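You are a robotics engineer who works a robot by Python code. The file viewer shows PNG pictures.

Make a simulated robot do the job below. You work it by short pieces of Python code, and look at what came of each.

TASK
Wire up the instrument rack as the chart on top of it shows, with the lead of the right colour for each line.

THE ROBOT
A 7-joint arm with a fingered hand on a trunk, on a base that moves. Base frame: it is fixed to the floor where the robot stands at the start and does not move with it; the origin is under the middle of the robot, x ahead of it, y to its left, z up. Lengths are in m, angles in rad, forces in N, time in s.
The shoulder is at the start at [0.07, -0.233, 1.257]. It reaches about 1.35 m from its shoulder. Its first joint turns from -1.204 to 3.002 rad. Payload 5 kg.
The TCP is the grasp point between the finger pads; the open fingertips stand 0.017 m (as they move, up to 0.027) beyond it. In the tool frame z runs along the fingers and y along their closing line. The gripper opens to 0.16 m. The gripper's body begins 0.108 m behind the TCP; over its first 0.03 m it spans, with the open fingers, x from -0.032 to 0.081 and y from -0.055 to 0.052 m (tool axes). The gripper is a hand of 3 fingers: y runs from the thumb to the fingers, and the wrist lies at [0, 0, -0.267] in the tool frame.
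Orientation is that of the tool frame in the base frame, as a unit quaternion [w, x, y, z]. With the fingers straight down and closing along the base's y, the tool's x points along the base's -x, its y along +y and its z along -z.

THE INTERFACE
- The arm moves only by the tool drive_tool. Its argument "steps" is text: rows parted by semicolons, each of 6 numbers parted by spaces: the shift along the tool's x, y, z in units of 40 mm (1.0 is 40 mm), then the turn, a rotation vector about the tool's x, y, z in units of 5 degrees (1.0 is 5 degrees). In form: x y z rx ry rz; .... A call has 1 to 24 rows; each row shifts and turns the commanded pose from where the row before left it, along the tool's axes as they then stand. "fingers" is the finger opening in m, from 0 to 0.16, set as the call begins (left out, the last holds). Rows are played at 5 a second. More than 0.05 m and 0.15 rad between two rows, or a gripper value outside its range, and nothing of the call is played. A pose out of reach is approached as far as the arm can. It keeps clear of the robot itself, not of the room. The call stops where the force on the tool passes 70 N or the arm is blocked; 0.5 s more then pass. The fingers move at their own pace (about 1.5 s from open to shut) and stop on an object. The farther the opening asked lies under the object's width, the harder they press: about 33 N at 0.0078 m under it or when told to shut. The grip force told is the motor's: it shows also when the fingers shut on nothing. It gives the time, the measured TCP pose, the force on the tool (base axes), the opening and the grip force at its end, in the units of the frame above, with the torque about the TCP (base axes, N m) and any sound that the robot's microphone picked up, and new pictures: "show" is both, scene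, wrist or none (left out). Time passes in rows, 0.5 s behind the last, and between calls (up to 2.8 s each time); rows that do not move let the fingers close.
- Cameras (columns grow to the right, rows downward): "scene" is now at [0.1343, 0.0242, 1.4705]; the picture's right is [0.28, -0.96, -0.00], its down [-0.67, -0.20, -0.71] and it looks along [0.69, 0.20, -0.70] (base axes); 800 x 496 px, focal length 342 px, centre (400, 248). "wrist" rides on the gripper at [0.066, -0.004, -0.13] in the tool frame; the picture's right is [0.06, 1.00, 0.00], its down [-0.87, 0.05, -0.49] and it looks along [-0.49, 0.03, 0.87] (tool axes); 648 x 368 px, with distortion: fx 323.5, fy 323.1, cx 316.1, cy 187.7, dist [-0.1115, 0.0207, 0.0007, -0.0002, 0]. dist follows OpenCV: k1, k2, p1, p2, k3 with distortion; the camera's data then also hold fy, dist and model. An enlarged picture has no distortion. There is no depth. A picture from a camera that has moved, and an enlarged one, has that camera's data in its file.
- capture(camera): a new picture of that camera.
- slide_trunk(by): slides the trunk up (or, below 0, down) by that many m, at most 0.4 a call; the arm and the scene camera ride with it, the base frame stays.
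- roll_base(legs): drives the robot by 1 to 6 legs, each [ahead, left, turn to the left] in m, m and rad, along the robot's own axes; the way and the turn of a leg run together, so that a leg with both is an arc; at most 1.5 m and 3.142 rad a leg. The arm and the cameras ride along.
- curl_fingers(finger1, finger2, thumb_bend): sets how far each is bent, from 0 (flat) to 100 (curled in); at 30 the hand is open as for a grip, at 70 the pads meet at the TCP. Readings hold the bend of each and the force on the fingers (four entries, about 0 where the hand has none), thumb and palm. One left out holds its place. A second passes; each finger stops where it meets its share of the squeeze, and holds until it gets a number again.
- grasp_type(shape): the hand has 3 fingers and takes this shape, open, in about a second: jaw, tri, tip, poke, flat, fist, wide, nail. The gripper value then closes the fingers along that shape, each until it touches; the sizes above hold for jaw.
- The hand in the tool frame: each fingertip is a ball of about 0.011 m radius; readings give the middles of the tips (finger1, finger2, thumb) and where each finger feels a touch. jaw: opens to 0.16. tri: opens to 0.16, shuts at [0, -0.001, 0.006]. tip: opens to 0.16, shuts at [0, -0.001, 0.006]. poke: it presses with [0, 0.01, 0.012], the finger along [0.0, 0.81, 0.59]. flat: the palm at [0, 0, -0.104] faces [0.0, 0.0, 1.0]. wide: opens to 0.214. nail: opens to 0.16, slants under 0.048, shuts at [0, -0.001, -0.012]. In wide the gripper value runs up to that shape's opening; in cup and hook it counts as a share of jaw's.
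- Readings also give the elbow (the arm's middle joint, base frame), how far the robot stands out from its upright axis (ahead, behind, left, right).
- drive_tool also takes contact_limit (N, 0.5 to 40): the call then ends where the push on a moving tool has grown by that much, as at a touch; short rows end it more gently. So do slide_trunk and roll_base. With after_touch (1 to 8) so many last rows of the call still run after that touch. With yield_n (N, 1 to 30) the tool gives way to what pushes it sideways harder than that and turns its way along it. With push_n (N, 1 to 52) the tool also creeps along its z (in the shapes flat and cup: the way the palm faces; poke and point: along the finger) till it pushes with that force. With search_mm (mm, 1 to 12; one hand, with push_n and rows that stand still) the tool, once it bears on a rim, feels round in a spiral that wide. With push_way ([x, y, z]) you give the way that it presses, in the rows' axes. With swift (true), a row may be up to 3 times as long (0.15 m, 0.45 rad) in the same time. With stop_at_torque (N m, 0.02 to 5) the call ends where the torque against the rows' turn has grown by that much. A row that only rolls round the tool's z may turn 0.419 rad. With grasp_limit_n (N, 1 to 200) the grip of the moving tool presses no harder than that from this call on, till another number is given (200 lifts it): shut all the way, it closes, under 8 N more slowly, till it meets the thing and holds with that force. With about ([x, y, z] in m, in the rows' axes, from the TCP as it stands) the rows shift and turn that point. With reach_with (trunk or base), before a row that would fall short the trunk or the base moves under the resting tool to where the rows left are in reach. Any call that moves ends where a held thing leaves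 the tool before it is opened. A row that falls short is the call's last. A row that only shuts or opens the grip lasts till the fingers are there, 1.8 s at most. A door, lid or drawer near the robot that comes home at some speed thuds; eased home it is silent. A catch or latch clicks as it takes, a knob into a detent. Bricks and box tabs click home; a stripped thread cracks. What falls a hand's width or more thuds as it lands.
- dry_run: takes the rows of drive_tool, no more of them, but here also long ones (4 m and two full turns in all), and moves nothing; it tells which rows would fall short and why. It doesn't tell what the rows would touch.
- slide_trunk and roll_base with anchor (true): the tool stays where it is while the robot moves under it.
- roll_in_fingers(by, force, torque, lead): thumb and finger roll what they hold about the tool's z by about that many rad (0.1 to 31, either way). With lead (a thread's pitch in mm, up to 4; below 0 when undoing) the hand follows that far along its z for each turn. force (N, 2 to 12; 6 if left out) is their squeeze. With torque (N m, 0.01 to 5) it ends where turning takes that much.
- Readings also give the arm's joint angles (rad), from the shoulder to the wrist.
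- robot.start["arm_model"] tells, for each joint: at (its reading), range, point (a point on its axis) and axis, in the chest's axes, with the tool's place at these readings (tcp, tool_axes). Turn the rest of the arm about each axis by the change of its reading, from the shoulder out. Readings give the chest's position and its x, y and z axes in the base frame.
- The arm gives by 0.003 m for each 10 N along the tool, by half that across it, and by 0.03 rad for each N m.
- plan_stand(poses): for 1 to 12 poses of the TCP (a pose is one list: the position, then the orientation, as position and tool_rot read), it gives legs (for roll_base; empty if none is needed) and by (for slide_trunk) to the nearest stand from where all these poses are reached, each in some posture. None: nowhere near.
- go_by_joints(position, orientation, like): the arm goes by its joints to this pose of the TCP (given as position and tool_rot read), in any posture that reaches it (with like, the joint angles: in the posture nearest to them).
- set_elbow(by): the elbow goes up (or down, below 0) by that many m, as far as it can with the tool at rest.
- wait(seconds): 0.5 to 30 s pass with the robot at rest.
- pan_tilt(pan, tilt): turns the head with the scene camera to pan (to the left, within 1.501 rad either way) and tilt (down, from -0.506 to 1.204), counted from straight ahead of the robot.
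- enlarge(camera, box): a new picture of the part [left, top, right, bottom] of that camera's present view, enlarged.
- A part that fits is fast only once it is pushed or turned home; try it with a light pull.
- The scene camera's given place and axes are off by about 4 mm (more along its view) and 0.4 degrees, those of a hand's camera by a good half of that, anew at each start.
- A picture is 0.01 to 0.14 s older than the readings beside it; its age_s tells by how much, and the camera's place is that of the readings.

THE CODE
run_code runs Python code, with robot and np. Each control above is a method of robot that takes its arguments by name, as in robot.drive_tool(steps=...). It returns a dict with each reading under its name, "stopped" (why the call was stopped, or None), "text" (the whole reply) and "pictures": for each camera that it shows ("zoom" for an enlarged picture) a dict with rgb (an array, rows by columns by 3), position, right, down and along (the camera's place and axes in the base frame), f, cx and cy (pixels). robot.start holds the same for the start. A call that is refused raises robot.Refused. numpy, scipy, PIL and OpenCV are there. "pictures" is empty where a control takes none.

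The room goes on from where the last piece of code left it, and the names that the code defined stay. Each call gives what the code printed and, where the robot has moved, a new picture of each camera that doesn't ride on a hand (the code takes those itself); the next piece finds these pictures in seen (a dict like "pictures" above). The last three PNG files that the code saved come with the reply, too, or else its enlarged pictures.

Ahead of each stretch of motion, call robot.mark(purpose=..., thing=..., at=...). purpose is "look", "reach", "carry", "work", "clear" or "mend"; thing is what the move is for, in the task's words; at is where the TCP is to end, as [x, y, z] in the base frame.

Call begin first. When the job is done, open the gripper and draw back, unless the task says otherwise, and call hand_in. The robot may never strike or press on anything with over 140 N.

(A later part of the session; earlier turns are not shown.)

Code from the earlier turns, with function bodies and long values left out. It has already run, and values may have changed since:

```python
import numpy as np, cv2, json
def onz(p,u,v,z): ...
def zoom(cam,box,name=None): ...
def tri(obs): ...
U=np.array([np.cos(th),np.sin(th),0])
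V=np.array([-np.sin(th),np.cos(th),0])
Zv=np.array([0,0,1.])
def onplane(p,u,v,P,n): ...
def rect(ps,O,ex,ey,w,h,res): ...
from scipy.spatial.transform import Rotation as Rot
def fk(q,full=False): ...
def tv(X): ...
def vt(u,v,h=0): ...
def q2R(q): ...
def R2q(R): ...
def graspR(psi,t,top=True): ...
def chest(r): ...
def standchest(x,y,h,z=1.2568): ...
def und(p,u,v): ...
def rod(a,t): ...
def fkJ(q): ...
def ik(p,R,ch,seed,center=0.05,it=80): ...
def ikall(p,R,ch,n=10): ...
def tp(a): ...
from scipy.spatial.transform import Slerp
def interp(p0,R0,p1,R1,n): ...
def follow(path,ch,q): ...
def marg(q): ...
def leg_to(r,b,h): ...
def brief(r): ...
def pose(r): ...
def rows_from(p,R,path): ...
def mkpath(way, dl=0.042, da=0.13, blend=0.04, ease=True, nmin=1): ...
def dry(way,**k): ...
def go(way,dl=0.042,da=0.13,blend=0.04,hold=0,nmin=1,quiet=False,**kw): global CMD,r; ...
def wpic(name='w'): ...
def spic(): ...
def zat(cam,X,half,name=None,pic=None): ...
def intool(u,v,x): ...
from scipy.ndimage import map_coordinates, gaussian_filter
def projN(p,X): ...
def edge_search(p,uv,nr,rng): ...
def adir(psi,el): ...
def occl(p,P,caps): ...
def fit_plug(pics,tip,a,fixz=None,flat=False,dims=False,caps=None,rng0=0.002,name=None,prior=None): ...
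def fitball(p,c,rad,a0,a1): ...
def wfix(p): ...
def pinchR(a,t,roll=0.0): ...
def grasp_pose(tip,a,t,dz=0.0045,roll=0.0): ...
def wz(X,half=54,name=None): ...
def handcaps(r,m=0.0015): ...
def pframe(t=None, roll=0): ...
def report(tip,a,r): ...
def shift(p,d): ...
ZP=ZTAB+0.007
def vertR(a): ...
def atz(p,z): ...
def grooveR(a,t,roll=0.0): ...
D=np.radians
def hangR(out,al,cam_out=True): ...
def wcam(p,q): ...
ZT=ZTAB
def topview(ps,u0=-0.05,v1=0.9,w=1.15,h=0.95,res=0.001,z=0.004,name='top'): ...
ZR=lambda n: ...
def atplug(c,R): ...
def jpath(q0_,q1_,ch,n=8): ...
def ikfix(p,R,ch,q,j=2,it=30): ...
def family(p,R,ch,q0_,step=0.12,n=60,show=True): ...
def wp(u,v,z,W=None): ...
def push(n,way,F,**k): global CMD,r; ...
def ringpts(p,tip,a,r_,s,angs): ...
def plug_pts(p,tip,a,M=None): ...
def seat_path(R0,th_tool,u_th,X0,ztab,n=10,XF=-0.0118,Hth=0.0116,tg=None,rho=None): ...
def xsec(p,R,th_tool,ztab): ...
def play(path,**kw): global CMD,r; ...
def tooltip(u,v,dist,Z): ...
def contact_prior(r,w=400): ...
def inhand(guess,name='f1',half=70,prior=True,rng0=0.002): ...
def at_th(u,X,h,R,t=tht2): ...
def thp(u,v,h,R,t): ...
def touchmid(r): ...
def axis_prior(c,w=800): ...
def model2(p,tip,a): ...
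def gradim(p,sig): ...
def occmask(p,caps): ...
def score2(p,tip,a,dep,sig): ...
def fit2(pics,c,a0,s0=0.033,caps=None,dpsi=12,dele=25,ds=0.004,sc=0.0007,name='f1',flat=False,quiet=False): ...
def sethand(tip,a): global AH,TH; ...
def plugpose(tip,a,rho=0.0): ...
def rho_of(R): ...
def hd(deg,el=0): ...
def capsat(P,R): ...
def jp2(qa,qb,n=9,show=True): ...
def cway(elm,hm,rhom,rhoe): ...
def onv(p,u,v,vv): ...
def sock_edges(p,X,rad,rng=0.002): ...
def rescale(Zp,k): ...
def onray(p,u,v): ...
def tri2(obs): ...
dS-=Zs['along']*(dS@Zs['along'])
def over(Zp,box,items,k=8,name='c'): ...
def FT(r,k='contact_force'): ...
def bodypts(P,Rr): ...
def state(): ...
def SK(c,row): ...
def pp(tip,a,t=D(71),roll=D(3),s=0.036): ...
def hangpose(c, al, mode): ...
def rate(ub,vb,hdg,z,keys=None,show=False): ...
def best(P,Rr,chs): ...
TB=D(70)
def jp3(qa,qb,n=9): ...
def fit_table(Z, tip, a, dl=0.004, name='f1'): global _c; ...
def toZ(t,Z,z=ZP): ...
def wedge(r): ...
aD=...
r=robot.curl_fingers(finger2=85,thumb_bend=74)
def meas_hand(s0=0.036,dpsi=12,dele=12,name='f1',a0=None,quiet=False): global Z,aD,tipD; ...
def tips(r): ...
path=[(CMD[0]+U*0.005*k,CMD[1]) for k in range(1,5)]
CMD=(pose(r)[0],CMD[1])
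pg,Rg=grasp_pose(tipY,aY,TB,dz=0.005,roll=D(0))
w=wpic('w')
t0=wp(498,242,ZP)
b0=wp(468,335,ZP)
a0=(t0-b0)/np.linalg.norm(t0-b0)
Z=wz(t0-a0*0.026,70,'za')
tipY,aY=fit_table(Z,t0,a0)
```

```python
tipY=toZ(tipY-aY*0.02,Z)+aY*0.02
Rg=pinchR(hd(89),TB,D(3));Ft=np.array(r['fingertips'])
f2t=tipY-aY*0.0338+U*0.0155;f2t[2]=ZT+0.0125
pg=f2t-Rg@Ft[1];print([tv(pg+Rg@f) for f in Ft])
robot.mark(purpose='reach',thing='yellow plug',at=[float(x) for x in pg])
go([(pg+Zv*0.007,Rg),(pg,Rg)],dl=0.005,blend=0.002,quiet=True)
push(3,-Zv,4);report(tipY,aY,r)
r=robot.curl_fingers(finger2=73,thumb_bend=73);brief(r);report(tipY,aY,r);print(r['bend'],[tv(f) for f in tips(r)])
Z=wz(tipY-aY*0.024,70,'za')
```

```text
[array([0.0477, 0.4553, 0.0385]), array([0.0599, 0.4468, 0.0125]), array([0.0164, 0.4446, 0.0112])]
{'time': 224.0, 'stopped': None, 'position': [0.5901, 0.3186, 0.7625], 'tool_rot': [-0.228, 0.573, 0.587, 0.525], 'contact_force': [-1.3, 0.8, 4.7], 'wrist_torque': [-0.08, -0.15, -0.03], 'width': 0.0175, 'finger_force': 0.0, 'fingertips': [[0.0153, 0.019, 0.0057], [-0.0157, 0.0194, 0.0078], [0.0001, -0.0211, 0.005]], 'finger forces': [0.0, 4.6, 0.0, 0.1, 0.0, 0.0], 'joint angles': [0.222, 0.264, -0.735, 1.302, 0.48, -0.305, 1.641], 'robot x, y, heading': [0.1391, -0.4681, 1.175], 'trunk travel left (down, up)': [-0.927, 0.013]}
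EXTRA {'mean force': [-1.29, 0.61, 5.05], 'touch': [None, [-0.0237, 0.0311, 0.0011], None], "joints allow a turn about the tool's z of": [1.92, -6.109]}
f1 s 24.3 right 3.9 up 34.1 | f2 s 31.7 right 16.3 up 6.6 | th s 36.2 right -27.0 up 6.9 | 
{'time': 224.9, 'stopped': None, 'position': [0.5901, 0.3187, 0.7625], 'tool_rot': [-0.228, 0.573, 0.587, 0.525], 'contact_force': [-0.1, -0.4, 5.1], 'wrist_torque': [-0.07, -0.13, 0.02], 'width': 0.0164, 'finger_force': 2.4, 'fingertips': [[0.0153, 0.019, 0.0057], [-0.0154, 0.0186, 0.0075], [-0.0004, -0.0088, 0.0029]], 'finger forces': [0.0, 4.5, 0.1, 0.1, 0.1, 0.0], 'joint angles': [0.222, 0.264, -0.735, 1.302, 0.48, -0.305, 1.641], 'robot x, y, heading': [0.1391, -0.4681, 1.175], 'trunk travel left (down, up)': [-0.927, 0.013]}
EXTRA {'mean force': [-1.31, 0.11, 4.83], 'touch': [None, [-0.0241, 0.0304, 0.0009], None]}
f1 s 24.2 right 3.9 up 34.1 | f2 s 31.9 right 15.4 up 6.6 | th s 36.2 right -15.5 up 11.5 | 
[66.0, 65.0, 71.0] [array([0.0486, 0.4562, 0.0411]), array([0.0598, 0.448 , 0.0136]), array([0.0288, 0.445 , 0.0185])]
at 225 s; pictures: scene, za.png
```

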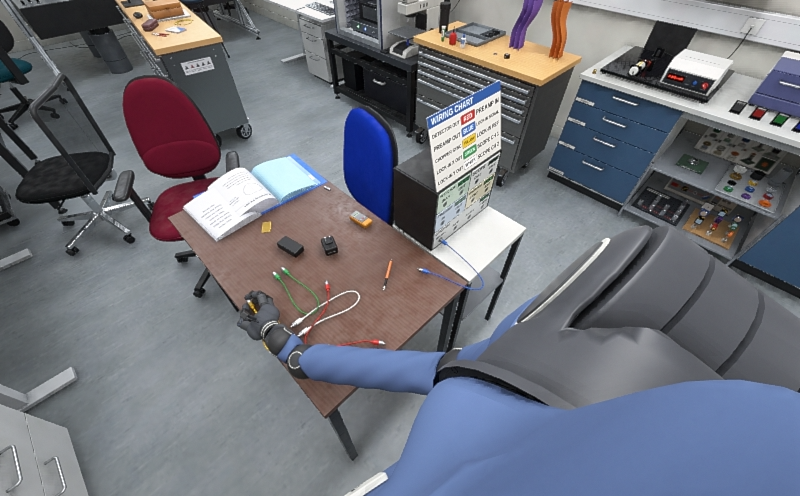

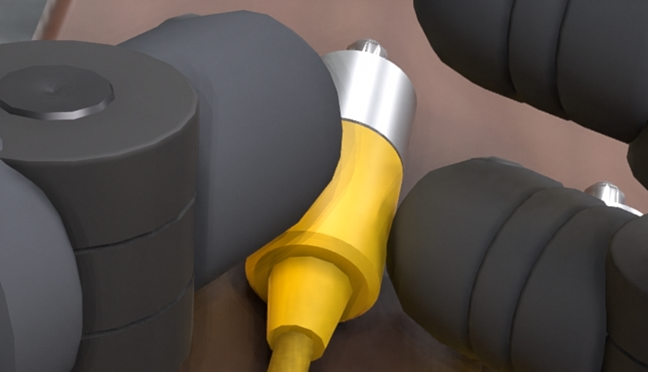

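```python
p,R=pose(r);piv=p+R@np.array(r['touch'][1]);print(tv(piv))
def rotabout(P,piv,ax,ang): Q=rod(ax,ang);return (piv+Q@(P[0]-piv),Q@P[1])
P1=rotabout(CMD,piv,aY,D(-8));print([tv(P1[0]+P1[1]@f) for f in np.array(r['fingertips'])])
go([P1],da=0.04,hold=1);report(tipY,aY,r);print(r['bend'],[tv(f) for f in tips(r)])
Z=wz(tipY-aY*0.024,70,'za')
```

```text
[0.074  0.4406 0.0125]
[array([0.0449, 0.4563, 0.0372]), array([0.0599, 0.4481, 0.0117]), array([0.0284, 0.4449, 0.0122])]
{'time': 226.6, 'stopped': None, 'position': [0.5888, 0.3194, 0.7563], 'tool_rot': [-0.176, 0.545, 0.615, 0.542], 'contact_force': [-2.1, 0.9, 5.1], 'wrist_torque': [-0.03, 0.12, -0.06], 'width': 0.0151, 'finger_force': 3.8, 'fingertips': [[0.0153, 0.019, 0.0057], [-0.0146, 0.0198, 0.0062], [0.0006, -0.0073, 0.0031]], 'finger forces': [0.0, 2.0, 0.1, 0.0, 5.6, 0.0], 'joint angles': [0.237, 0.25, -0.775, 1.276, 0.553, -0.332, 1.513], 'robot x, y, heading': [0.1391, -0.4681, 1.175], 'trunk travel left (down, up)': [-0.927, 0.013]}
EXTRA {'touch': [None, [-0.0163, 0.0164, 0.0067], [-0.0111, -0.0352, -0.0235]], "joints allow a turn about the tool's z of": [1.92, -6.109]}
err mm [-0.2941  0.3723 -0.9072] deg [-0.2509  0.4771 -0.1493]
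f1 s 23.9 right -0.2 up 29.2 | f2 s 32.5 right 15.6 up 5.3 | th s 35.3 right -15.5 up 5.7 | 
[66.0, 65.0, 72.0] [array([0.0446, 0.4566, 0.0362]), array([0.06  , 0.4474, 0.0123]), array([0.0288, 0.4458, 0.0127])]
at 227 s; pictures: scene, za.png
```

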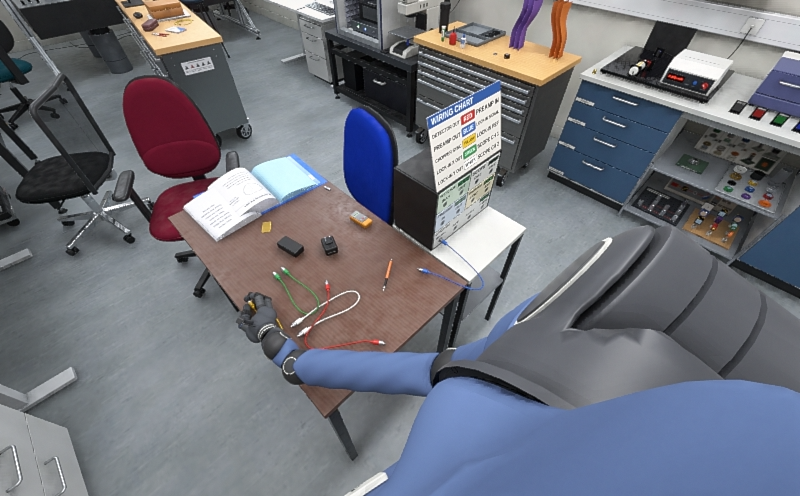

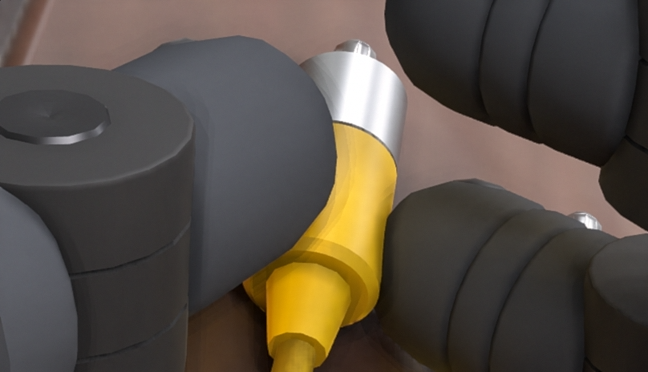

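```python
UE=0.0097
Ft=np.array(r['fingertips']);R0=CMD[1];F=tips(r);v0=tv(F[1])[1]
def f2at(u,v,h,R): return (vt(u,v,h)-R@Ft[1],R)
way=[f2at(0.055,v0,0.0138,R0),f2at(0.034,v0,0.0132,rod(V,D(-2))@R0),f2at(0.0297,v0,0.0125,rod(V,D(-7))@R0),f2at(0.0292,v0,0.0116,rod(V,D(-17))@R0)]
for P,Rr in way:print(tv(P+Rr@Ft[2]))
print(bodypts(*way[-1]).round(3)[[0,2,3,5]]);dry(way,dl=0.01,da=0.04,blend=0.004)
robot.mark(purpose='carry',thing='yellow plug',at=[float(x) for x in way[-1][0]])
go(way,dl=0.008,da=0.04,blend=0.003,hold=2)
print(r['bend'],[tv(f) for f in tips(r)])
if 'touch' in r and r['touch'][1] and r['touch'][2]:print(wedge(r),tv(touchmid(r)))
F=tips(r);c=(F[1]+F[2])/2;Z=wz(c+V*0.01,70,'za');w=wpic('w')
```

```text
[0.0238 0.4458 0.0141]
[0.0028 0.4458 0.0124]
[-0.0013  0.4458  0.009 ]
[-0.0007  0.4458  0.0028]
[[-0.026  0.325 -0.017]
 [-0.035  0.269  0.002]
 [ 0.047  0.339  0.06 ]
 [ 0.039  0.284  0.078]]
11 rows; dry: every row is in reach
fingertips at the last pose, as now bent (base frame): [[0.567, 0.341, 0.767], [0.585, 0.325, 0.749], [0.556, 0.334, 0.74]]
{'time': 228.0, 'stopped': 'stopped in row 5: the held thing left the tool; the commanded pose is now the measured one', 'position': [0.5664, 0.3265, 0.7562], 'tool_rot': [-0.163, 0.537, 0.62, 0.548], 'contact_force': [-1.6, 2.3, 2.3], 'wrist_torque': [0.03, 0.02, 0.01], 'width': 0.0169, 'finger_force': 2.3, 'fingertips': [[0.0153, 0.019, 0.0057], [-0.0149, 0.0215, 0.008], [0.0001, -0.009, 0.0038]], 'finger forces': [0.0, 0.3, 0.1, 0.0, 3.9, 0.0], 'joint angles': [0.248, 0.22, -0.799, 1.253, 0.595, -0.335, 1.464], 'robot x, y, heading': [0.139, -0.4681, 1.177], 'trunk travel left (down, up)': [-0.927, 0.013]}
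EXTRA {'touch': [None, None, [-0.009, -0.0102, 0.009]], "joints allow a turn about the tool's z of": [1.92, -6.109], 'stopped in row 5': 'the held thing left the tool; the commanded pose is now the measured one'}
err mm [ 6.6641 -3.78    8.1461] deg [ 5.2531 14.4784 -0.2415]
[66.0, 64.0, 71.0] [array([0.0205, 0.4553, 0.0364]), array([0.0384, 0.4479, 0.013 ]), array([0.0044, 0.4449, 0.0109])]
at 228 s; pictures: scene, za.png, w.png
```

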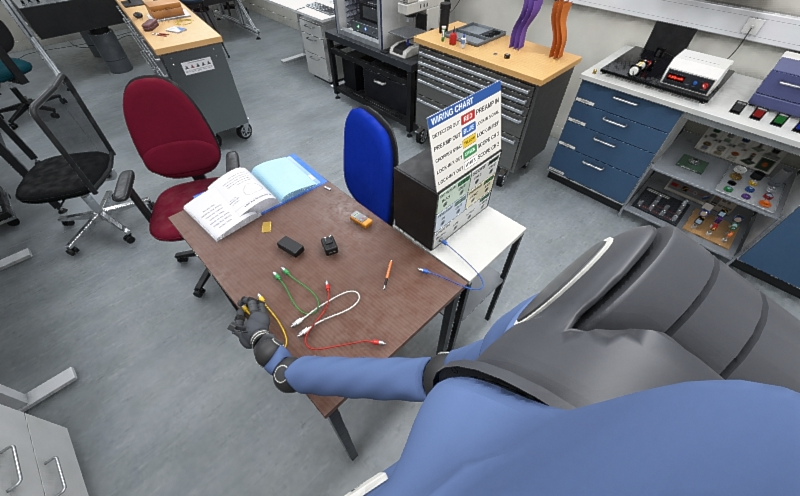

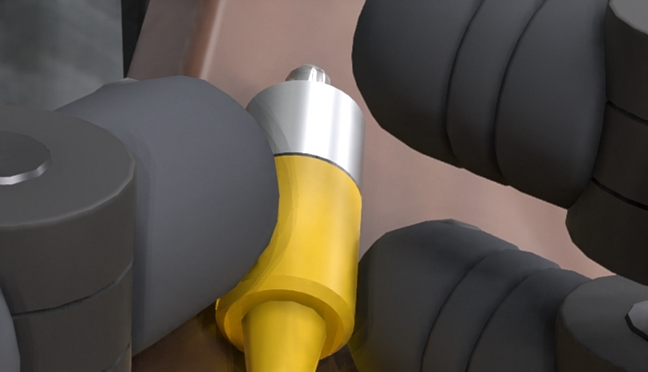

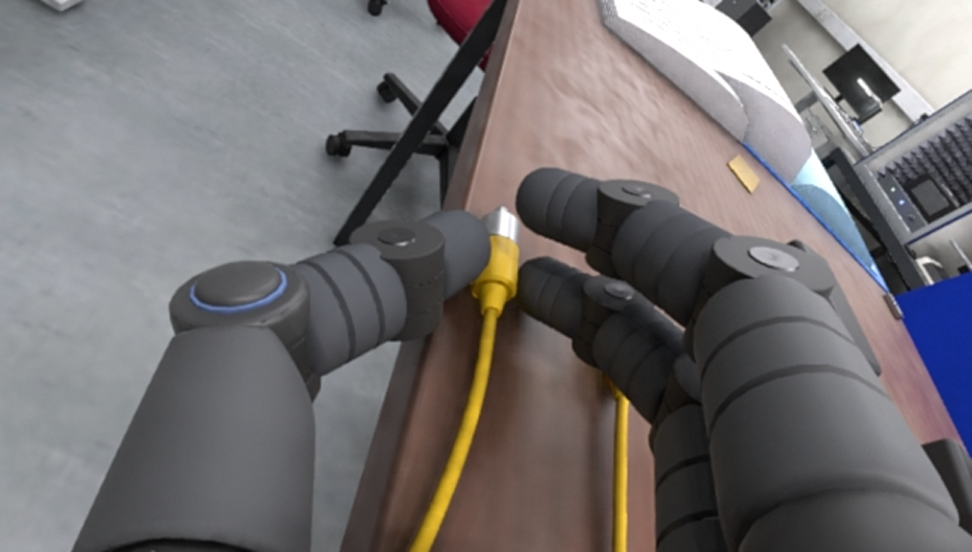

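```python
p,R=pose(r);print('thumb touch',tv(p+R@np.array(r['touch'][2])))
Wn=wfix(w);t0=wp(503,208,ZP);tipY,aY=fit_table(Z,t0,hd(93));report(tipY,aY,r)
Ze=wz(vt(0.008,0.39,0),70,'zb')
for a,b in ((225,0),(203,70),(152,0),(133,70)):print(tv(onz(Z,a,b,ZT)))
```

```text
thumb touch [0.0084 0.4466 0.0013]
plug tip [0.5866 0.3579 0.7464] psi 72.9 el -0.0 n 41 med res px 0.71 
table fit [0.0197 0.4789 0.0069] head 93.6
f1 s 23.7 right -0.7 up 29.5 | f2 s 32.1 right 16.7 up 6.1 | th s 33.1 right -17.4 up 4.0 | 
[0.0102 0.4919 0.    ]
[0.0096 0.4779 0.    ]
[0.0012 0.4839 0.    ]
[0.0014 0.4712 0.    ]
at 228 s; pictures: f1.png, zb.png
```

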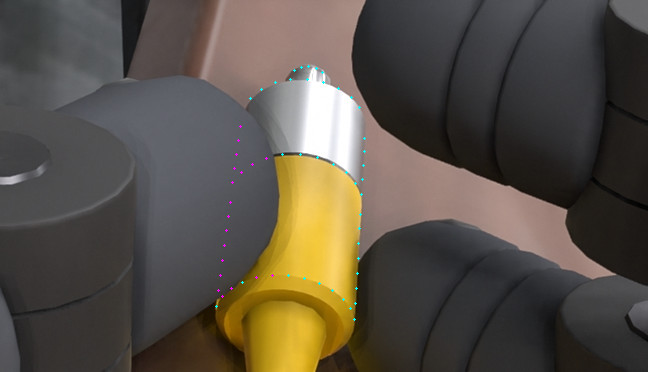

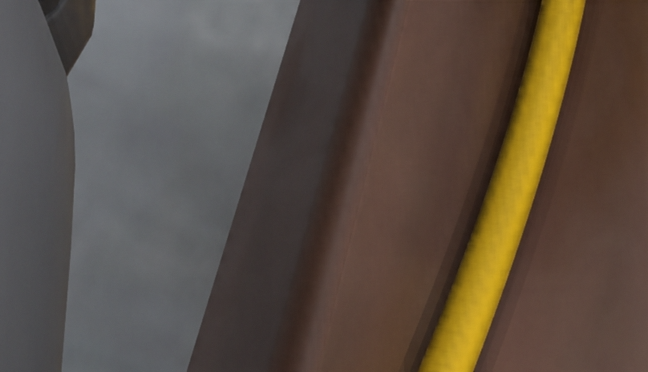

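```python
UE=0.0087
Ft=np.array(r['fingertips']);R0=CMD[1];F=tips(r);v0=tv(F[1])[1]-0.0015
d_=F[1]-F[2];rl0=np.degrees(np.arctan2(d_[2],d_@U));print('line roll',rl0)
need=np.degrees(np.arcsin(9.0/33))-rl0
way=[f2at(0.0335,v0,0.0135,rod(V,D(-1))@R0),f2at(0.0297,v0,0.013,rod(V,D(-need*0.45))@R0),f2at(0.0292,v0,0.0122,rod(V,D(-need))@R0)]
for P,Rr in way:print(tv(P+Rr@Ft[2]))
go(way,dl=0.005,da=0.04,blend=0.002,hold=1)
print(r['bend'],[tv(f) for f in tips(r)])
Z=wz((tips(r)[1]+tips(r)[2])/2+V*0.01,70,'za');tipY,aY=fit_table(Z,tipY-U*0.008,aY);report(tipY,aY,r)
```

```text
line roll 3.4859342775741933
[-0.0005  0.4434  0.0108]
[-0.004   0.4434  0.0076]
[-0.0036  0.4434  0.0029]
{'time': 230.3, 'stopped': None, 'position': [0.5568, 0.3286, 0.7486], 'tool_rot': [-0.079, 0.486, 0.653, 0.575], 'contact_force': [-3.1, 0.9, 1.4], 'wrist_torque': [0.03, 0.02, 0.0], 'width': 0.0143, 'finger_force': 3.8, 'fingertips': [[0.0153, 0.019, 0.0057], [-0.0153, 0.0236, 0.0076], [0.0001, -0.0052, 0.0032]], 'finger forces': [0.0, 1.2, 0.1, 0.0, 4.8, 0.1], 'joint angles': [0.276, 0.182, -0.867, 1.189, 0.724, -0.344, 1.267], 'robot x, y, heading': [0.139, -0.4681, 1.175], 'trunk travel left (down, up)': [-0.927, 0.013]}
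EXTRA {'touch': [None, [-0.0104, 0.0147, 0.008], [-0.0082, -0.0009, 0.0048]], "joints allow a turn about the tool's z of": [1.92, -6.109]}
err mm [-0.2888  0.1851 -1.0356] deg [-0.0057  0.0637 -0.1289]
[66.0, 63.0, 71.0] [array([0.0064, 0.4539, 0.0302]), array([0.0306, 0.4462, 0.0124]), array([-0.0013,  0.4434,  0.0046])]
plug tip [0.5817 0.3604 0.7465] psi 75.7 el 0.0 n 34 med res px 0.58 
table fit [0.0142 0.4795 0.007 ] head 96.4
f1 s 24.6 right -10.7 up 23.2 | f2 s 34.9 right 12.5 up 5.4 | th s 34.2 right -19.5 up -2.4 |
at 231 s; pictures: scene, za.png, f1.png
```

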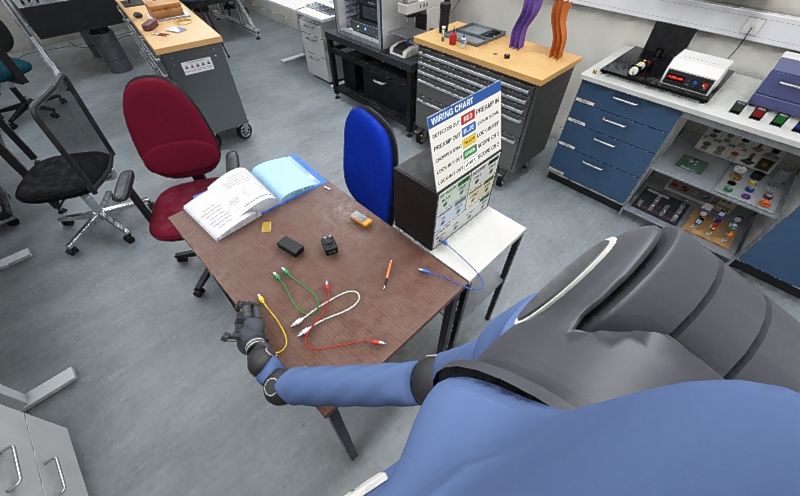

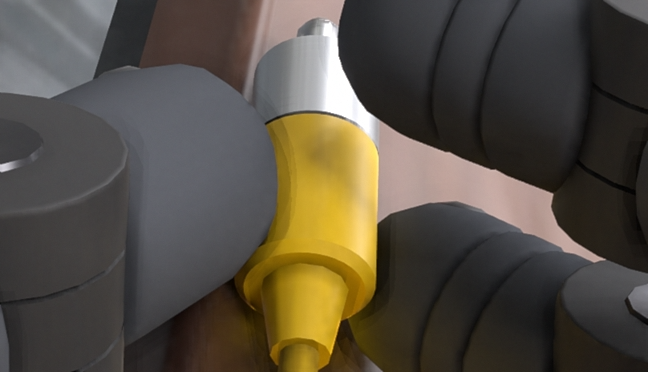

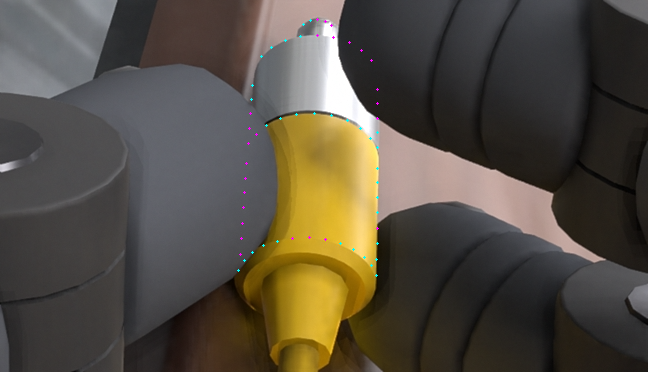

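```python
go([(CMD[0]-U*0.0025,CMD[1])],hold=2)
def pinchinfo():
    F=tips(r);print('bend',r.get('bend'),'f2',tv(F[1]),'th',tv(F[2]),'forces',r['finger forces'],FT(r))
    if 'touch' in r:
        p,R=pose(r);print('  touches',[None if t is None else tv(p+R@np.array(t)) for t in r['touch']])
        if r['touch'][1] and r['touch'][2]:print('  wedge %.0f  touch dist %.4f tip dist %.4f'%wedge(r))
pinchinfo()
Z=wz((tips(r)[1]+tips(r)[2])/2+V*0.01,70,'za');tipY,aY=fit_table(Z,tipY-U*0.002,aY);report(tipY,aY,r)
```

```text
{'time': 232.0, 'stopped': None, 'position': [0.5564, 0.3288, 0.7498], 'tool_rot': [-0.079, 0.487, 0.653, 0.575], 'contact_force': [-0.3, 0.3, 1.0], 'wrist_torque': [0.01, -0.03, -0.01], 'width': 0.0159, 'finger_force': 0.5, 'fingertips': [[0.0153, 0.019, 0.0057], [-0.0145, 0.023, 0.0082], [-0.0001, -0.0068, 0.001]], 'finger forces': [0.1, 0.1, 0.0, 0.0, 0.1, 0.0], 'joint angles': [0.276, 0.178, -0.866, 1.185, 0.728, -0.344, 1.264], 'robot x, y, heading': [0.1391, -0.4681, 1.175], 'trunk travel left (down, up)': [-0.927, 0.013]}
EXTRA {'mean force': [-0.25, 0.16, 0.06], "joints allow a turn about the tool's z of": [1.92, -6.109]}
err mm [ 1.6499 -0.4986  0.1644] deg [-0.0148  0.1296 -0.2038]
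bend [66.0, 63.0, 71.0] f2 [0.0293 0.447  0.0135] th [-0.003   0.4411  0.0053] forces [0.1, 0.1, 0.0, 0.0, 0.1, 0.0] [-0.4  0.2  1. ]
plug tip [0.5764 0.3611 0.7465] psi 78.1 el 0.0 n 36 med res px 0.76 
table fit [0.009  0.4784 0.007 ] head 98.8
f1 s 23.7 right -6.7 up 24.4 | f2 s 34.2 right 15.2 up 6.5 | th s 35.0 right -17.6 up -1.7 |
at 232 s; pictures: scene, za.png, f1.png
```

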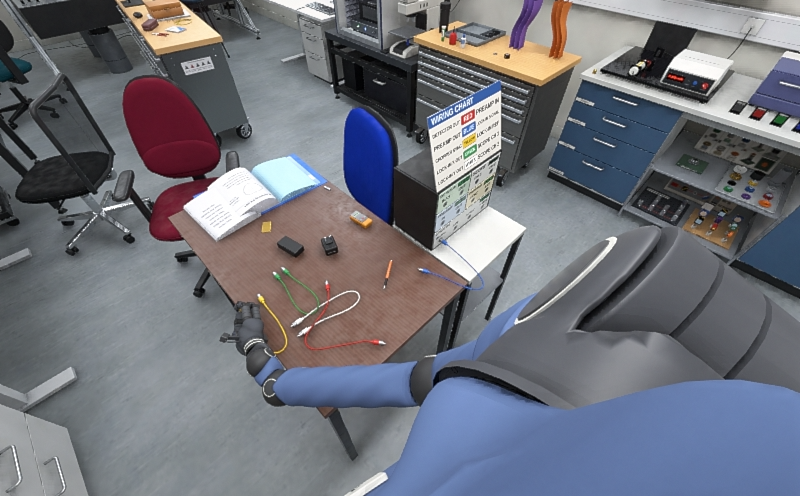

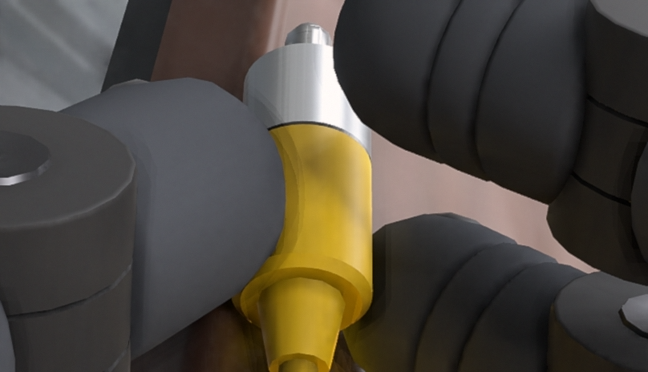

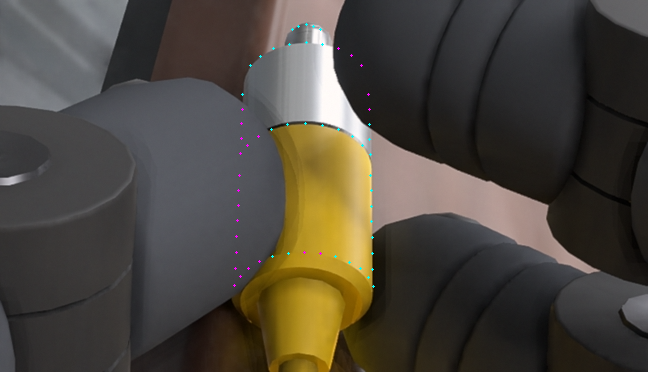

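```python
F=tips(r)
P1=rotabout(CMD,F[1],aY,D(-2.5))
go([(P1[0]-U*0.0005,P1[1])],quiet=True,grasp_limit_n=14)
r=robot.curl_fingers(finger2=72,thumb_bend=73.5);pinchinfo()
Z=wz((tips(r)[1]+tips(r)[2])/2+V*0.01,70,'za')
```

```text
bend [66.0, 65.0, 72.0] f2 [0.0256 0.4454 0.0113] th [-0.0031  0.4423  0.0031] forces [0.0, 6.6, 0.0, 0.0, 6.4, 0.0] [-0.2  0.2  0.5]
  touches [None, array([0.0183, 0.446 , 0.0096]), array([0.0055, 0.4432, 0.0055])]
  wedge 6  touch dist 0.0137 tip dist 0.0300
at 234 s; pictures: scene, za.png
```

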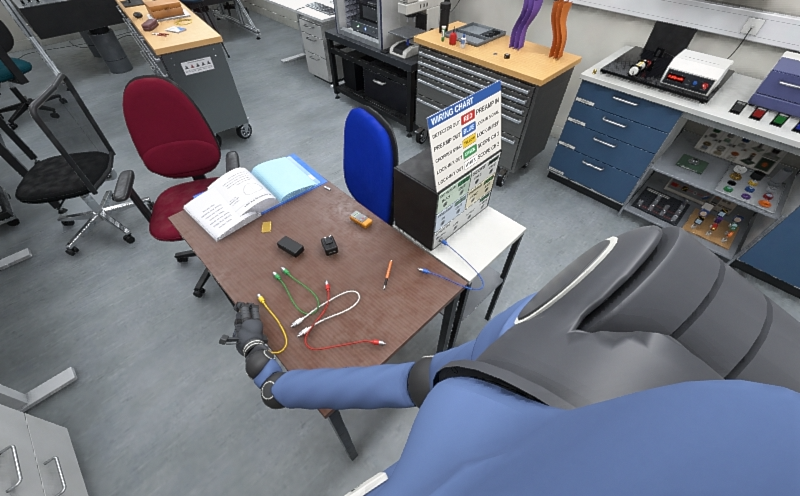

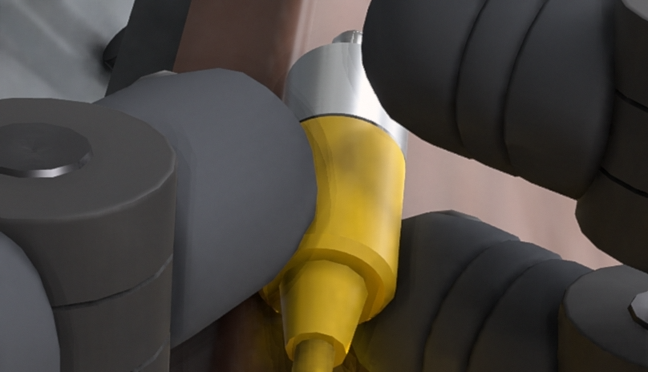

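```python
c=touchmid(r);CMD=(pose(r)[0],CMD[1])
P1=rotabout(CMD,c,aY,D(4));P2=rotabout(CMD,c,aY,D(12))
way=[(P1[0]+Zv*0.018-U*0.001,P1[1]),(P2[0]+Zv*0.036+U*0.025-V*0.01,P2[1])]
robot.mark(purpose='carry',thing='yellow plug to LOCK-IN REF',at=[float(x) for x in SK(1,0)-V*0.03])
go(way,dl=0.012,blend=0.006,grasp_limit_n=33,quiet=True);pinchinfo()
r=robot.curl_fingers(finger2=80,thumb_bend=77);pinchinfo();print(r['fingertips'])
if 'touch' in r and r['touch'][1] and r['touch'][2]:meas_hand(a0=hd(92),s0=0.034)
```

```text
bend [66.0, 65.0, 71.0] f2 [0.05   0.437  0.0427] th [0.0198 0.4326 0.0408] forces [0.0, 7.0, 0.1, 0.1, 7.1, 0.0] [-0.4 -0.1  0.1]
  touches [None, array([0.0426, 0.4368, 0.0419]), array([0.0295, 0.4338, 0.041 ])]
  wedge 4  touch dist 0.0135 tip dist 0.0306
bend [66.0, 65.0, 72.0] f2 [0.0497 0.4375 0.0418] th [0.0216 0.4305 0.0432] forces [0.0, 15.5, 0.1, 0.1, 15.5, 0.0] [-0.2 -0.2  0.2]
  touches [None, array([0.0433, 0.4351, 0.0425]), array([0.03  , 0.4335, 0.0418])]
  wedge 1  touch dist 0.0135 tip dist 0.0290
[[0.0153, 0.019, 0.0057], [-0.0146, 0.0193, 0.0079], [-0.0001, -0.0041, -0.0013]]
fit: tv [0.0305 0.4676 0.0434] head 103.1 el 0.7 s 33.8 off 0.5 1.1 n 37 res 0.60 sd deg [0.3 0.2]
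f1 s 21.4 right -3.1 up 21.8 | f2 s 33.6 right 11.9 up -1.1 | th s 34.1 right -17.1 up 0.2 | 
in hand mm [ 7.7846  8.8979 33.6738] [ 0.4734 -0.033   0.8802] angle to z 28.3
half wedge 1 nail s 8.2
at 237 s; pictures: scene, za.png, f1.png
```

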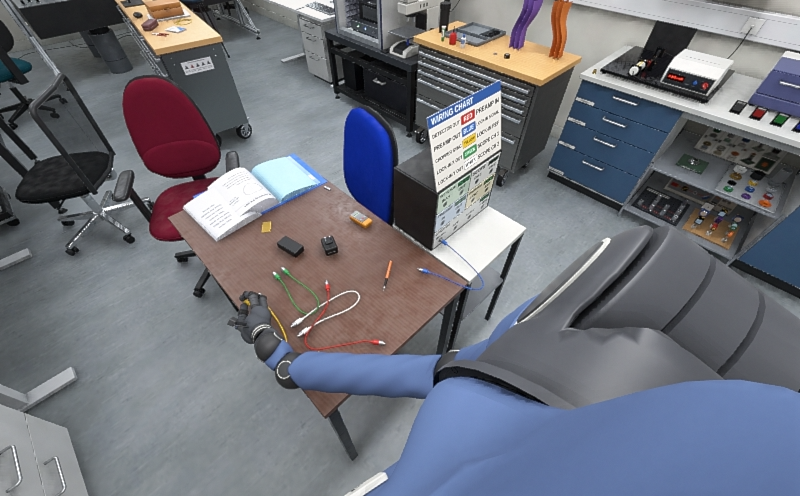

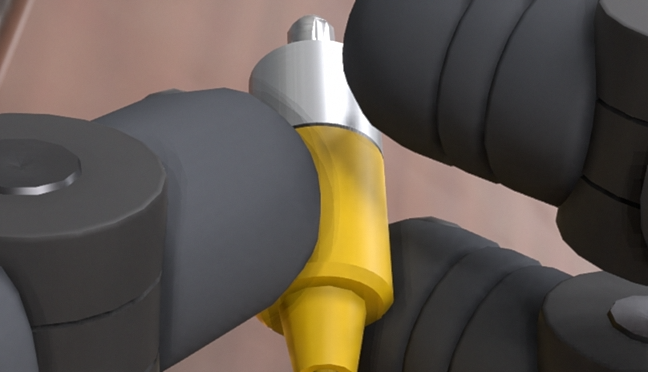

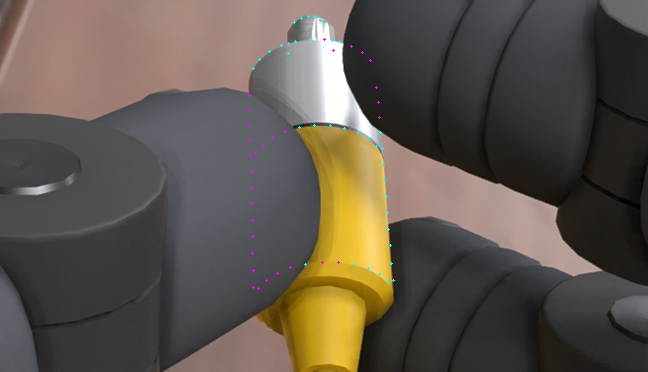

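```python
r=robot.curl_fingers(finger1=75);pinchinfo();print(r['fingertips'],r['finger_force'])
w=wpic('w');Z=wz(touchmid(r)+aD*0.012,70,'za');Zs=zat('scene',touchmid(r),67,'zs')
```

```text
bend [72.0, 65.0, 72.0] f2 [0.0508 0.4371 0.0419] th [0.0207 0.4325 0.0423] forces [0.0, 14.6, 0.1, 0.1, 17.6, 0.0] [ 0.2  0.3 -0.3]
  touches [None, array([0.043 , 0.4358, 0.0431]), array([0.0285, 0.4335, 0.0432])]
  wedge 8  touch dist 0.0146 tip dist 0.0305
[[0.0149, 0.0074, 0.0017], [-0.0154, 0.0203, 0.0075], [0.0004, -0.0049, 0.0008]] 15.7
at 238 s; pictures: scene, w.png, za.png, zs.png
```

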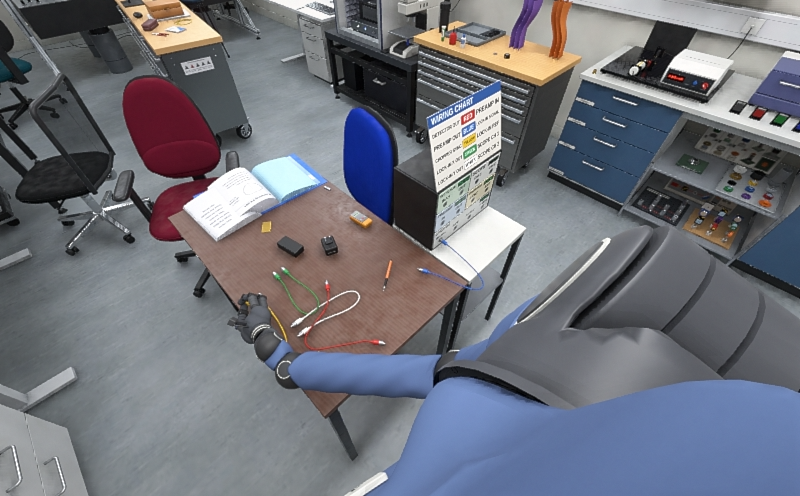

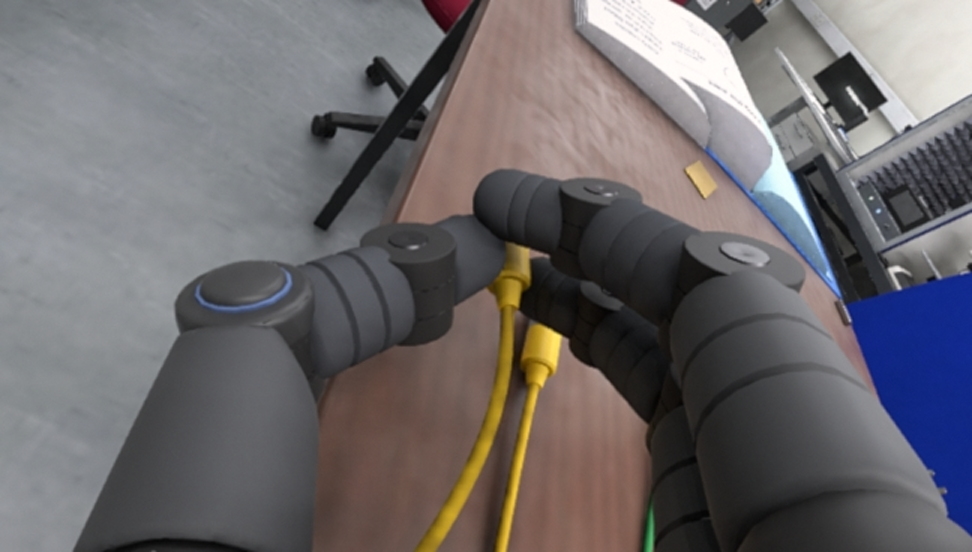

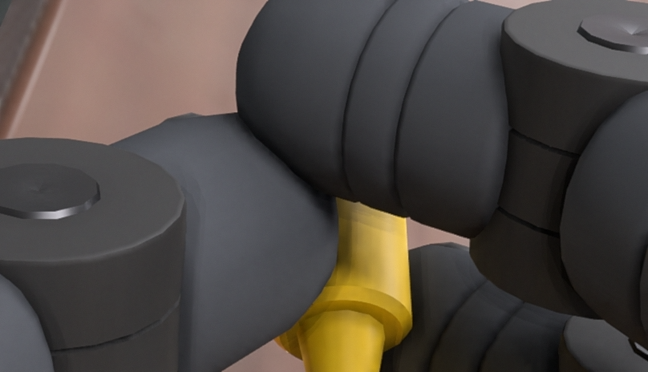

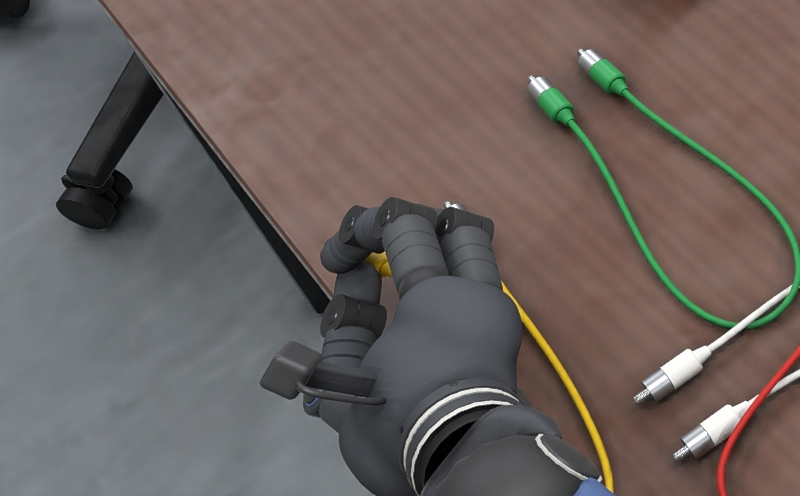

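```python
def smooth(way,n,ramp=7,blend=0.08,start=None):
    dense=mkpath([start or CMD]+way,dl=0.004,da=0.012,blend=0.0,ease=False);dense=[start or CMD]+dense
    P=np.array([x[0] for x in dense]);Q=Rot.from_matrix([x[1] for x in dense]).as_quat()
    for i in range(1,len(Q)):
        if Q[i]@Q[i-1]<0:Q[i]=-Q[i]
    X=np.hstack([P,Q]);Y=X.copy();k=int(blend/0.004)
    for i in range(len(X)):
        w_=min(k,i,len(X)-1-i);Y[i]=X[i-w_:i+w_+1].mean(0)
    RR=Rot.from_quat(Y[:,3:]);ds=np.maximum(np.linalg.norm(np.diff(Y[:,:3],axis=0),axis=1)/0.05,(RR[:-1].inv()*RR[1:]).magnitude()/0.15)+1e-9;s=np.r_[0,np.cumsum(ds)]
    wv=np.minimum(np.minimum(np.arange(1,n+1)-0.5,n-np.arange(1,n+1)+0.5)/ramp,1);t=np.clip(np.cumsum(wv)/wv.sum()*s[-1],0,s[-1]);sl=Slerp(s,RR)
    return [(np.array([np.interp(x,s,Y[:,i]) for i in range(3)]),sl(x).as_matrix()) for x in t],wv.max()/wv.sum()*s[-1]
def chk(path,q=None,start=None):
    out=follow(path,chest(r),np.array(r['joint angles']) if q is None else q)
    print('  max err %.4f min marg %.2f'%(max(e for q,e in out),min(marg(q) for q,e in out)),'end q',out[-1][0].round(2));return out[-1][0]
def drypath(path):
    if len(path)>24:path=[path[i] for i in np.unique(np.linspace(0,len(path)-1,24).round().astype(int))]
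    d=robot.dry_run(steps='; '.join(rows_from(*CMD,path)));print('  dry:',d['text'].split('\n')[0][:300]);return 'every row' in d['text']
p,R=pose(r);over(Z,(200,100,520,372),[(model2(Z,p+R@TH,R@AH)[0],(0,255,0))],k=2)
rho0=rho_of(R);print('rho',np.degrees(rho0))
L1=[plugpose(vt(0.035,0.49,0.2),hd(108,5),rho0*0.7),plugpose(vt(0.03,0.51,0.55),hd(120,15),D(0))]
p1,m1=smooth(L1,16,ramp=4);print(m1);q1=chk(p1)
L2=[plugpose(vt(0.38,0.27,0.55),hd(125,15),0),plugpose(vt(0.62,0.10,0.55),hd(110,12),0),plugpose(vt(0.79,0.04,0.52),hd(95,8),0)]
p2,m2=smooth(L2,24,ramp=7,start=p1[-1]);print(m2);q2=chk(p2,q1)
L3=[plugpose(vt(0.796,0.03,0.16),hd(90,2),0),plugpose(SK(1,0)-V*0.07+Zv*0.015,V,0)]
p3,m3=smooth(L3,18,ramp=5,start=p2[-1],blend=0.06);print(m3);q3=chk(p3,q2)
drypath(p1+p2+p3)
```

```text
rho -36.95353886851438
0.8439104066094055
  max err 0.0000 min marg 0.55 end q [ 0.44  0.23 -0.02  1.93 -0.91 -0.68  2.42]
1.0425051852307916
  max err 0.0000 min marg 0.31 end q [-0.57  0.75  1.26  1.79 -1.16  0.15  2.54]
0.752290636966328
  max err 0.0000 min marg 0.31 end q [-0.23  0.55  0.78  1.14 -0.91  0.05  1.85]
  dry: every row is in reach
at 238 s; pictures: scene, c.png
```

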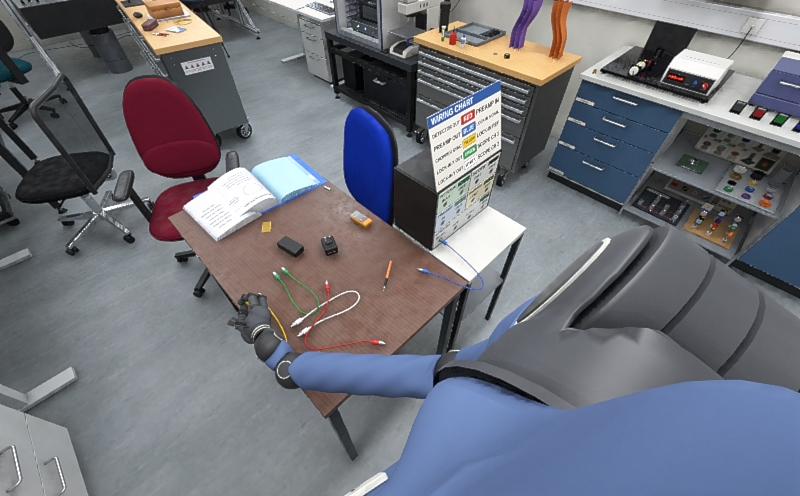

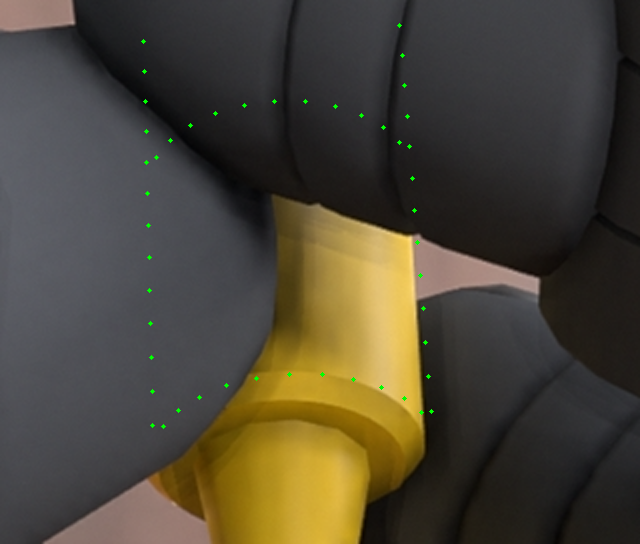

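```python
play(p1);pinchinfo()
Zs=zat('scene',vt(0.1,0.42,0.2),200,'zs')
```

```text
{'time': 241.8, 'stopped': None, 'position': [0.6027, 0.3494, 1.2893], 'tool_rot': [-0.485, 0.528, 0.582, 0.384], 'contact_force': [-0.1, -0.9, -0.2], 'wrist_torque': [0.06, 0.0, 0.01], 'width': 0.0037, 'finger_force': 16.2, 'fingertips': [[0.0149, 0.0074, 0.0017], [-0.0154, 0.0203, 0.0075], [0.0004, -0.0049, 0.0008]], 'finger forces': [0.1, 14.7, 0.0, 0.0, 17.5, 0.1], 'joint angles': [0.492, 0.489, -0.291, 1.951, -0.688, -0.599, 2.585], 'robot x, y, heading': [0.1391, -0.4681, 1.175], 'trunk travel left (down, up)': [-0.927, 0.013]}
EXTRA {'touch': [None, [-0.0108, 0.0139, 0.005], [-0.002, 0.0014, 0.0012]], "joints allow a turn about the tool's z of": [0.698, -6.109]}
bend [72.0, 65.0, 72.0] f2 [0.0527 0.4893 0.5318] th [0.033  0.4751 0.5503] forces [0.1, 14.7, 0.0, 0.0, 17.5, 0.1] [ 0.2 -0.9 -0.2]
  touches [None, array([0.048 , 0.4851, 0.5373]), array([0.0385, 0.4779, 0.5475])]
  wedge 10  touch dist 0.0158 tip dist 0.0305
at 243 s; pictures: scene, zs.png
```

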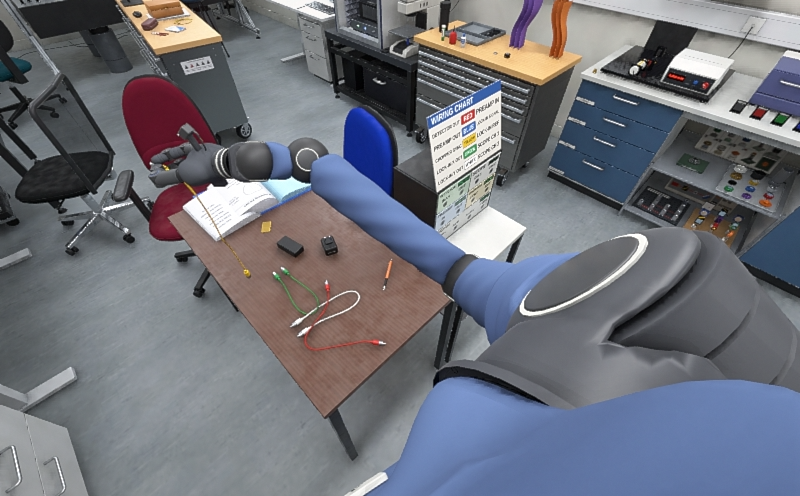

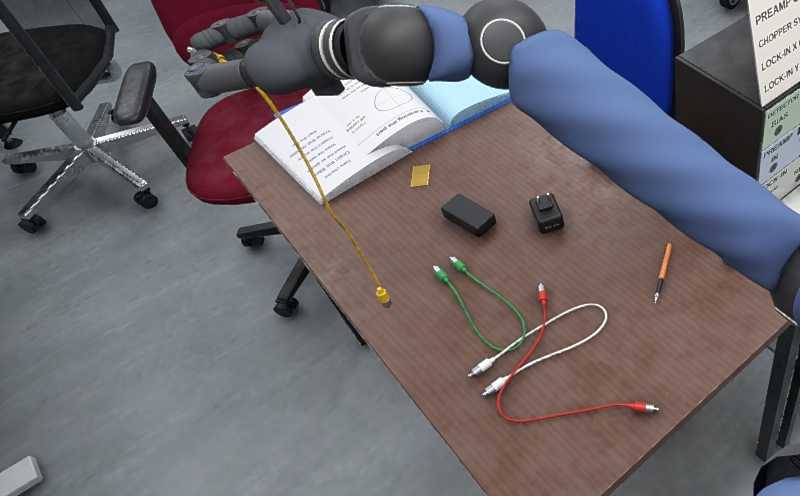

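```python
for hh in (0.03,0.05,0.07,0.09):print(hh,tv(onz(Zs,386,305,ZT+hh)))
p2,m2=smooth(L2,24,ramp=6,start=CMD);print(m2)
if m2<0.99 and drypath(p2):
    play(p2);pinchinfo()
```

```text
0.03 [0.0517 0.4873 0.03  ]
0.05 [0.0498 0.4704 0.05  ]
0.07 [0.0479 0.4535 0.07  ]
0.09 [0.0459 0.4365 0.09  ]
0.9845882304957475
  dry: every row is in reach
{'time': 251.3, 'stopped': None, 'position': [1.1314, -0.3555, 1.2676], 'tool_rot': [-0.36, 0.67, 0.474, 0.444], 'contact_force': [0.1, -0.3, -0.2], 'wrist_torque': [0.02, -0.01, 0.02], 'width': 0.0037, 'finger_force': 17.1, 'fingertips': [[0.0147, 0.0065, 0.0019], [-0.0154, 0.0203, 0.0075], [0.0004, -0.0049, 0.0008]], 'finger forces': [0.1, 15.3, 0.0, 0.0, 18.1, 0.0], 'joint angles': [-0.686, 0.775, 1.253, 1.819, -1.04, 0.192, 2.595], 'robot x, y, heading': [0.1391, -0.4681, 1.175], 'trunk travel left (down, up)': [-0.927, 0.013]}
EXTRA {'touch': [None, [-0.0105, 0.0141, 0.0053], [-0.0036, 0.0024, 0.0019]], "joints allow a turn about the tool's z of": [0.524, -5.76]}
bend [72.0, 65.0, 72.0] f2 [0.8005 0.0071 0.5098] th [0.7765 0.0048 0.5285] forces [0.1, 15.3, 0.0, 0.0, 18.1, 0.0] [ 0.2 -0.2 -0.2]
  touches [None, array([0.7947, 0.0064, 0.5156]), array([0.7836, 0.0049, 0.5239])]
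  wedge 6  touch dist 0.0140 tip dist 0.0305
at 252 s; pictures: scene
```

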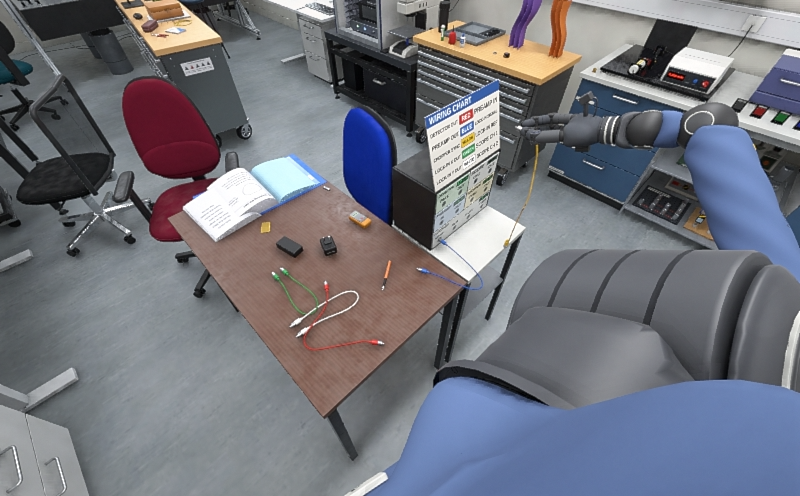

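```python
def findcol(Zp,col,box=None):
    hsv=cv2.cvtColor(Zp['rgb'],cv2.COLOR_RGB2HSV);H_,S_,V_=[hsv[...,i].astype(int) for i in range(3)]
    m={'y':(H_>15)&(H_<32)&(S_>140)&(V_>110),'g':(H_>55)&(H_<85)&(S_>110)&(V_>50),'r':((H_<6)|(H_>174))&(S_>150)&(V_>100),'b':(H_>100)&(H_<118)&(S_>150)&(V_>90)}[col].astype(np.uint8)
    d=cv2.distanceTransform(m,cv2.DIST_L2,3);d=gaussian_filter(d,1.0);i,j=np.unravel_index(d.argmax(),d.shape);return j+0.5,i+0.5,d.max()
for k in range(6):
    Zs=zat('scene',vt(0.795,-0.04,0.07),67,'zs');x,y,dd=findcol(Zs,'y');print(round(x),round(y),tv(onz(Zs,x,y,ZT+0.075)),Zs.get('age_s'))
p,R=pose(r);Zs=zat('scene',p,67,'zb');Zs2=dict(Zs,position=Zs['position']+dS);cc=projN(Zs2,p+R@TH)[0].astype(int)
over(Zs2,(cc[0]-40,cc[1]-40,cc[0]+80,cc[1]+50),[(model2(Zs2,p+R@TH,R@AH)[0],(0,255,0))],k=6)
```

```text
378 208 [ 0.8087 -0.0094  0.075 ] 0.017
456 250 [ 0.8132 -0.0618  0.075 ] 0.04
406 204 [ 0.824 -0.02   0.075] 0.029
390 220 [ 0.8067 -0.0201  0.075 ] 0.028
454 246 [ 0.8151 -0.0592  0.075 ] 0.034
398 206 [ 0.8198 -0.017   0.075 ] 0.016
at 260 s; pictures: zs.png, zb.png, c.png
```

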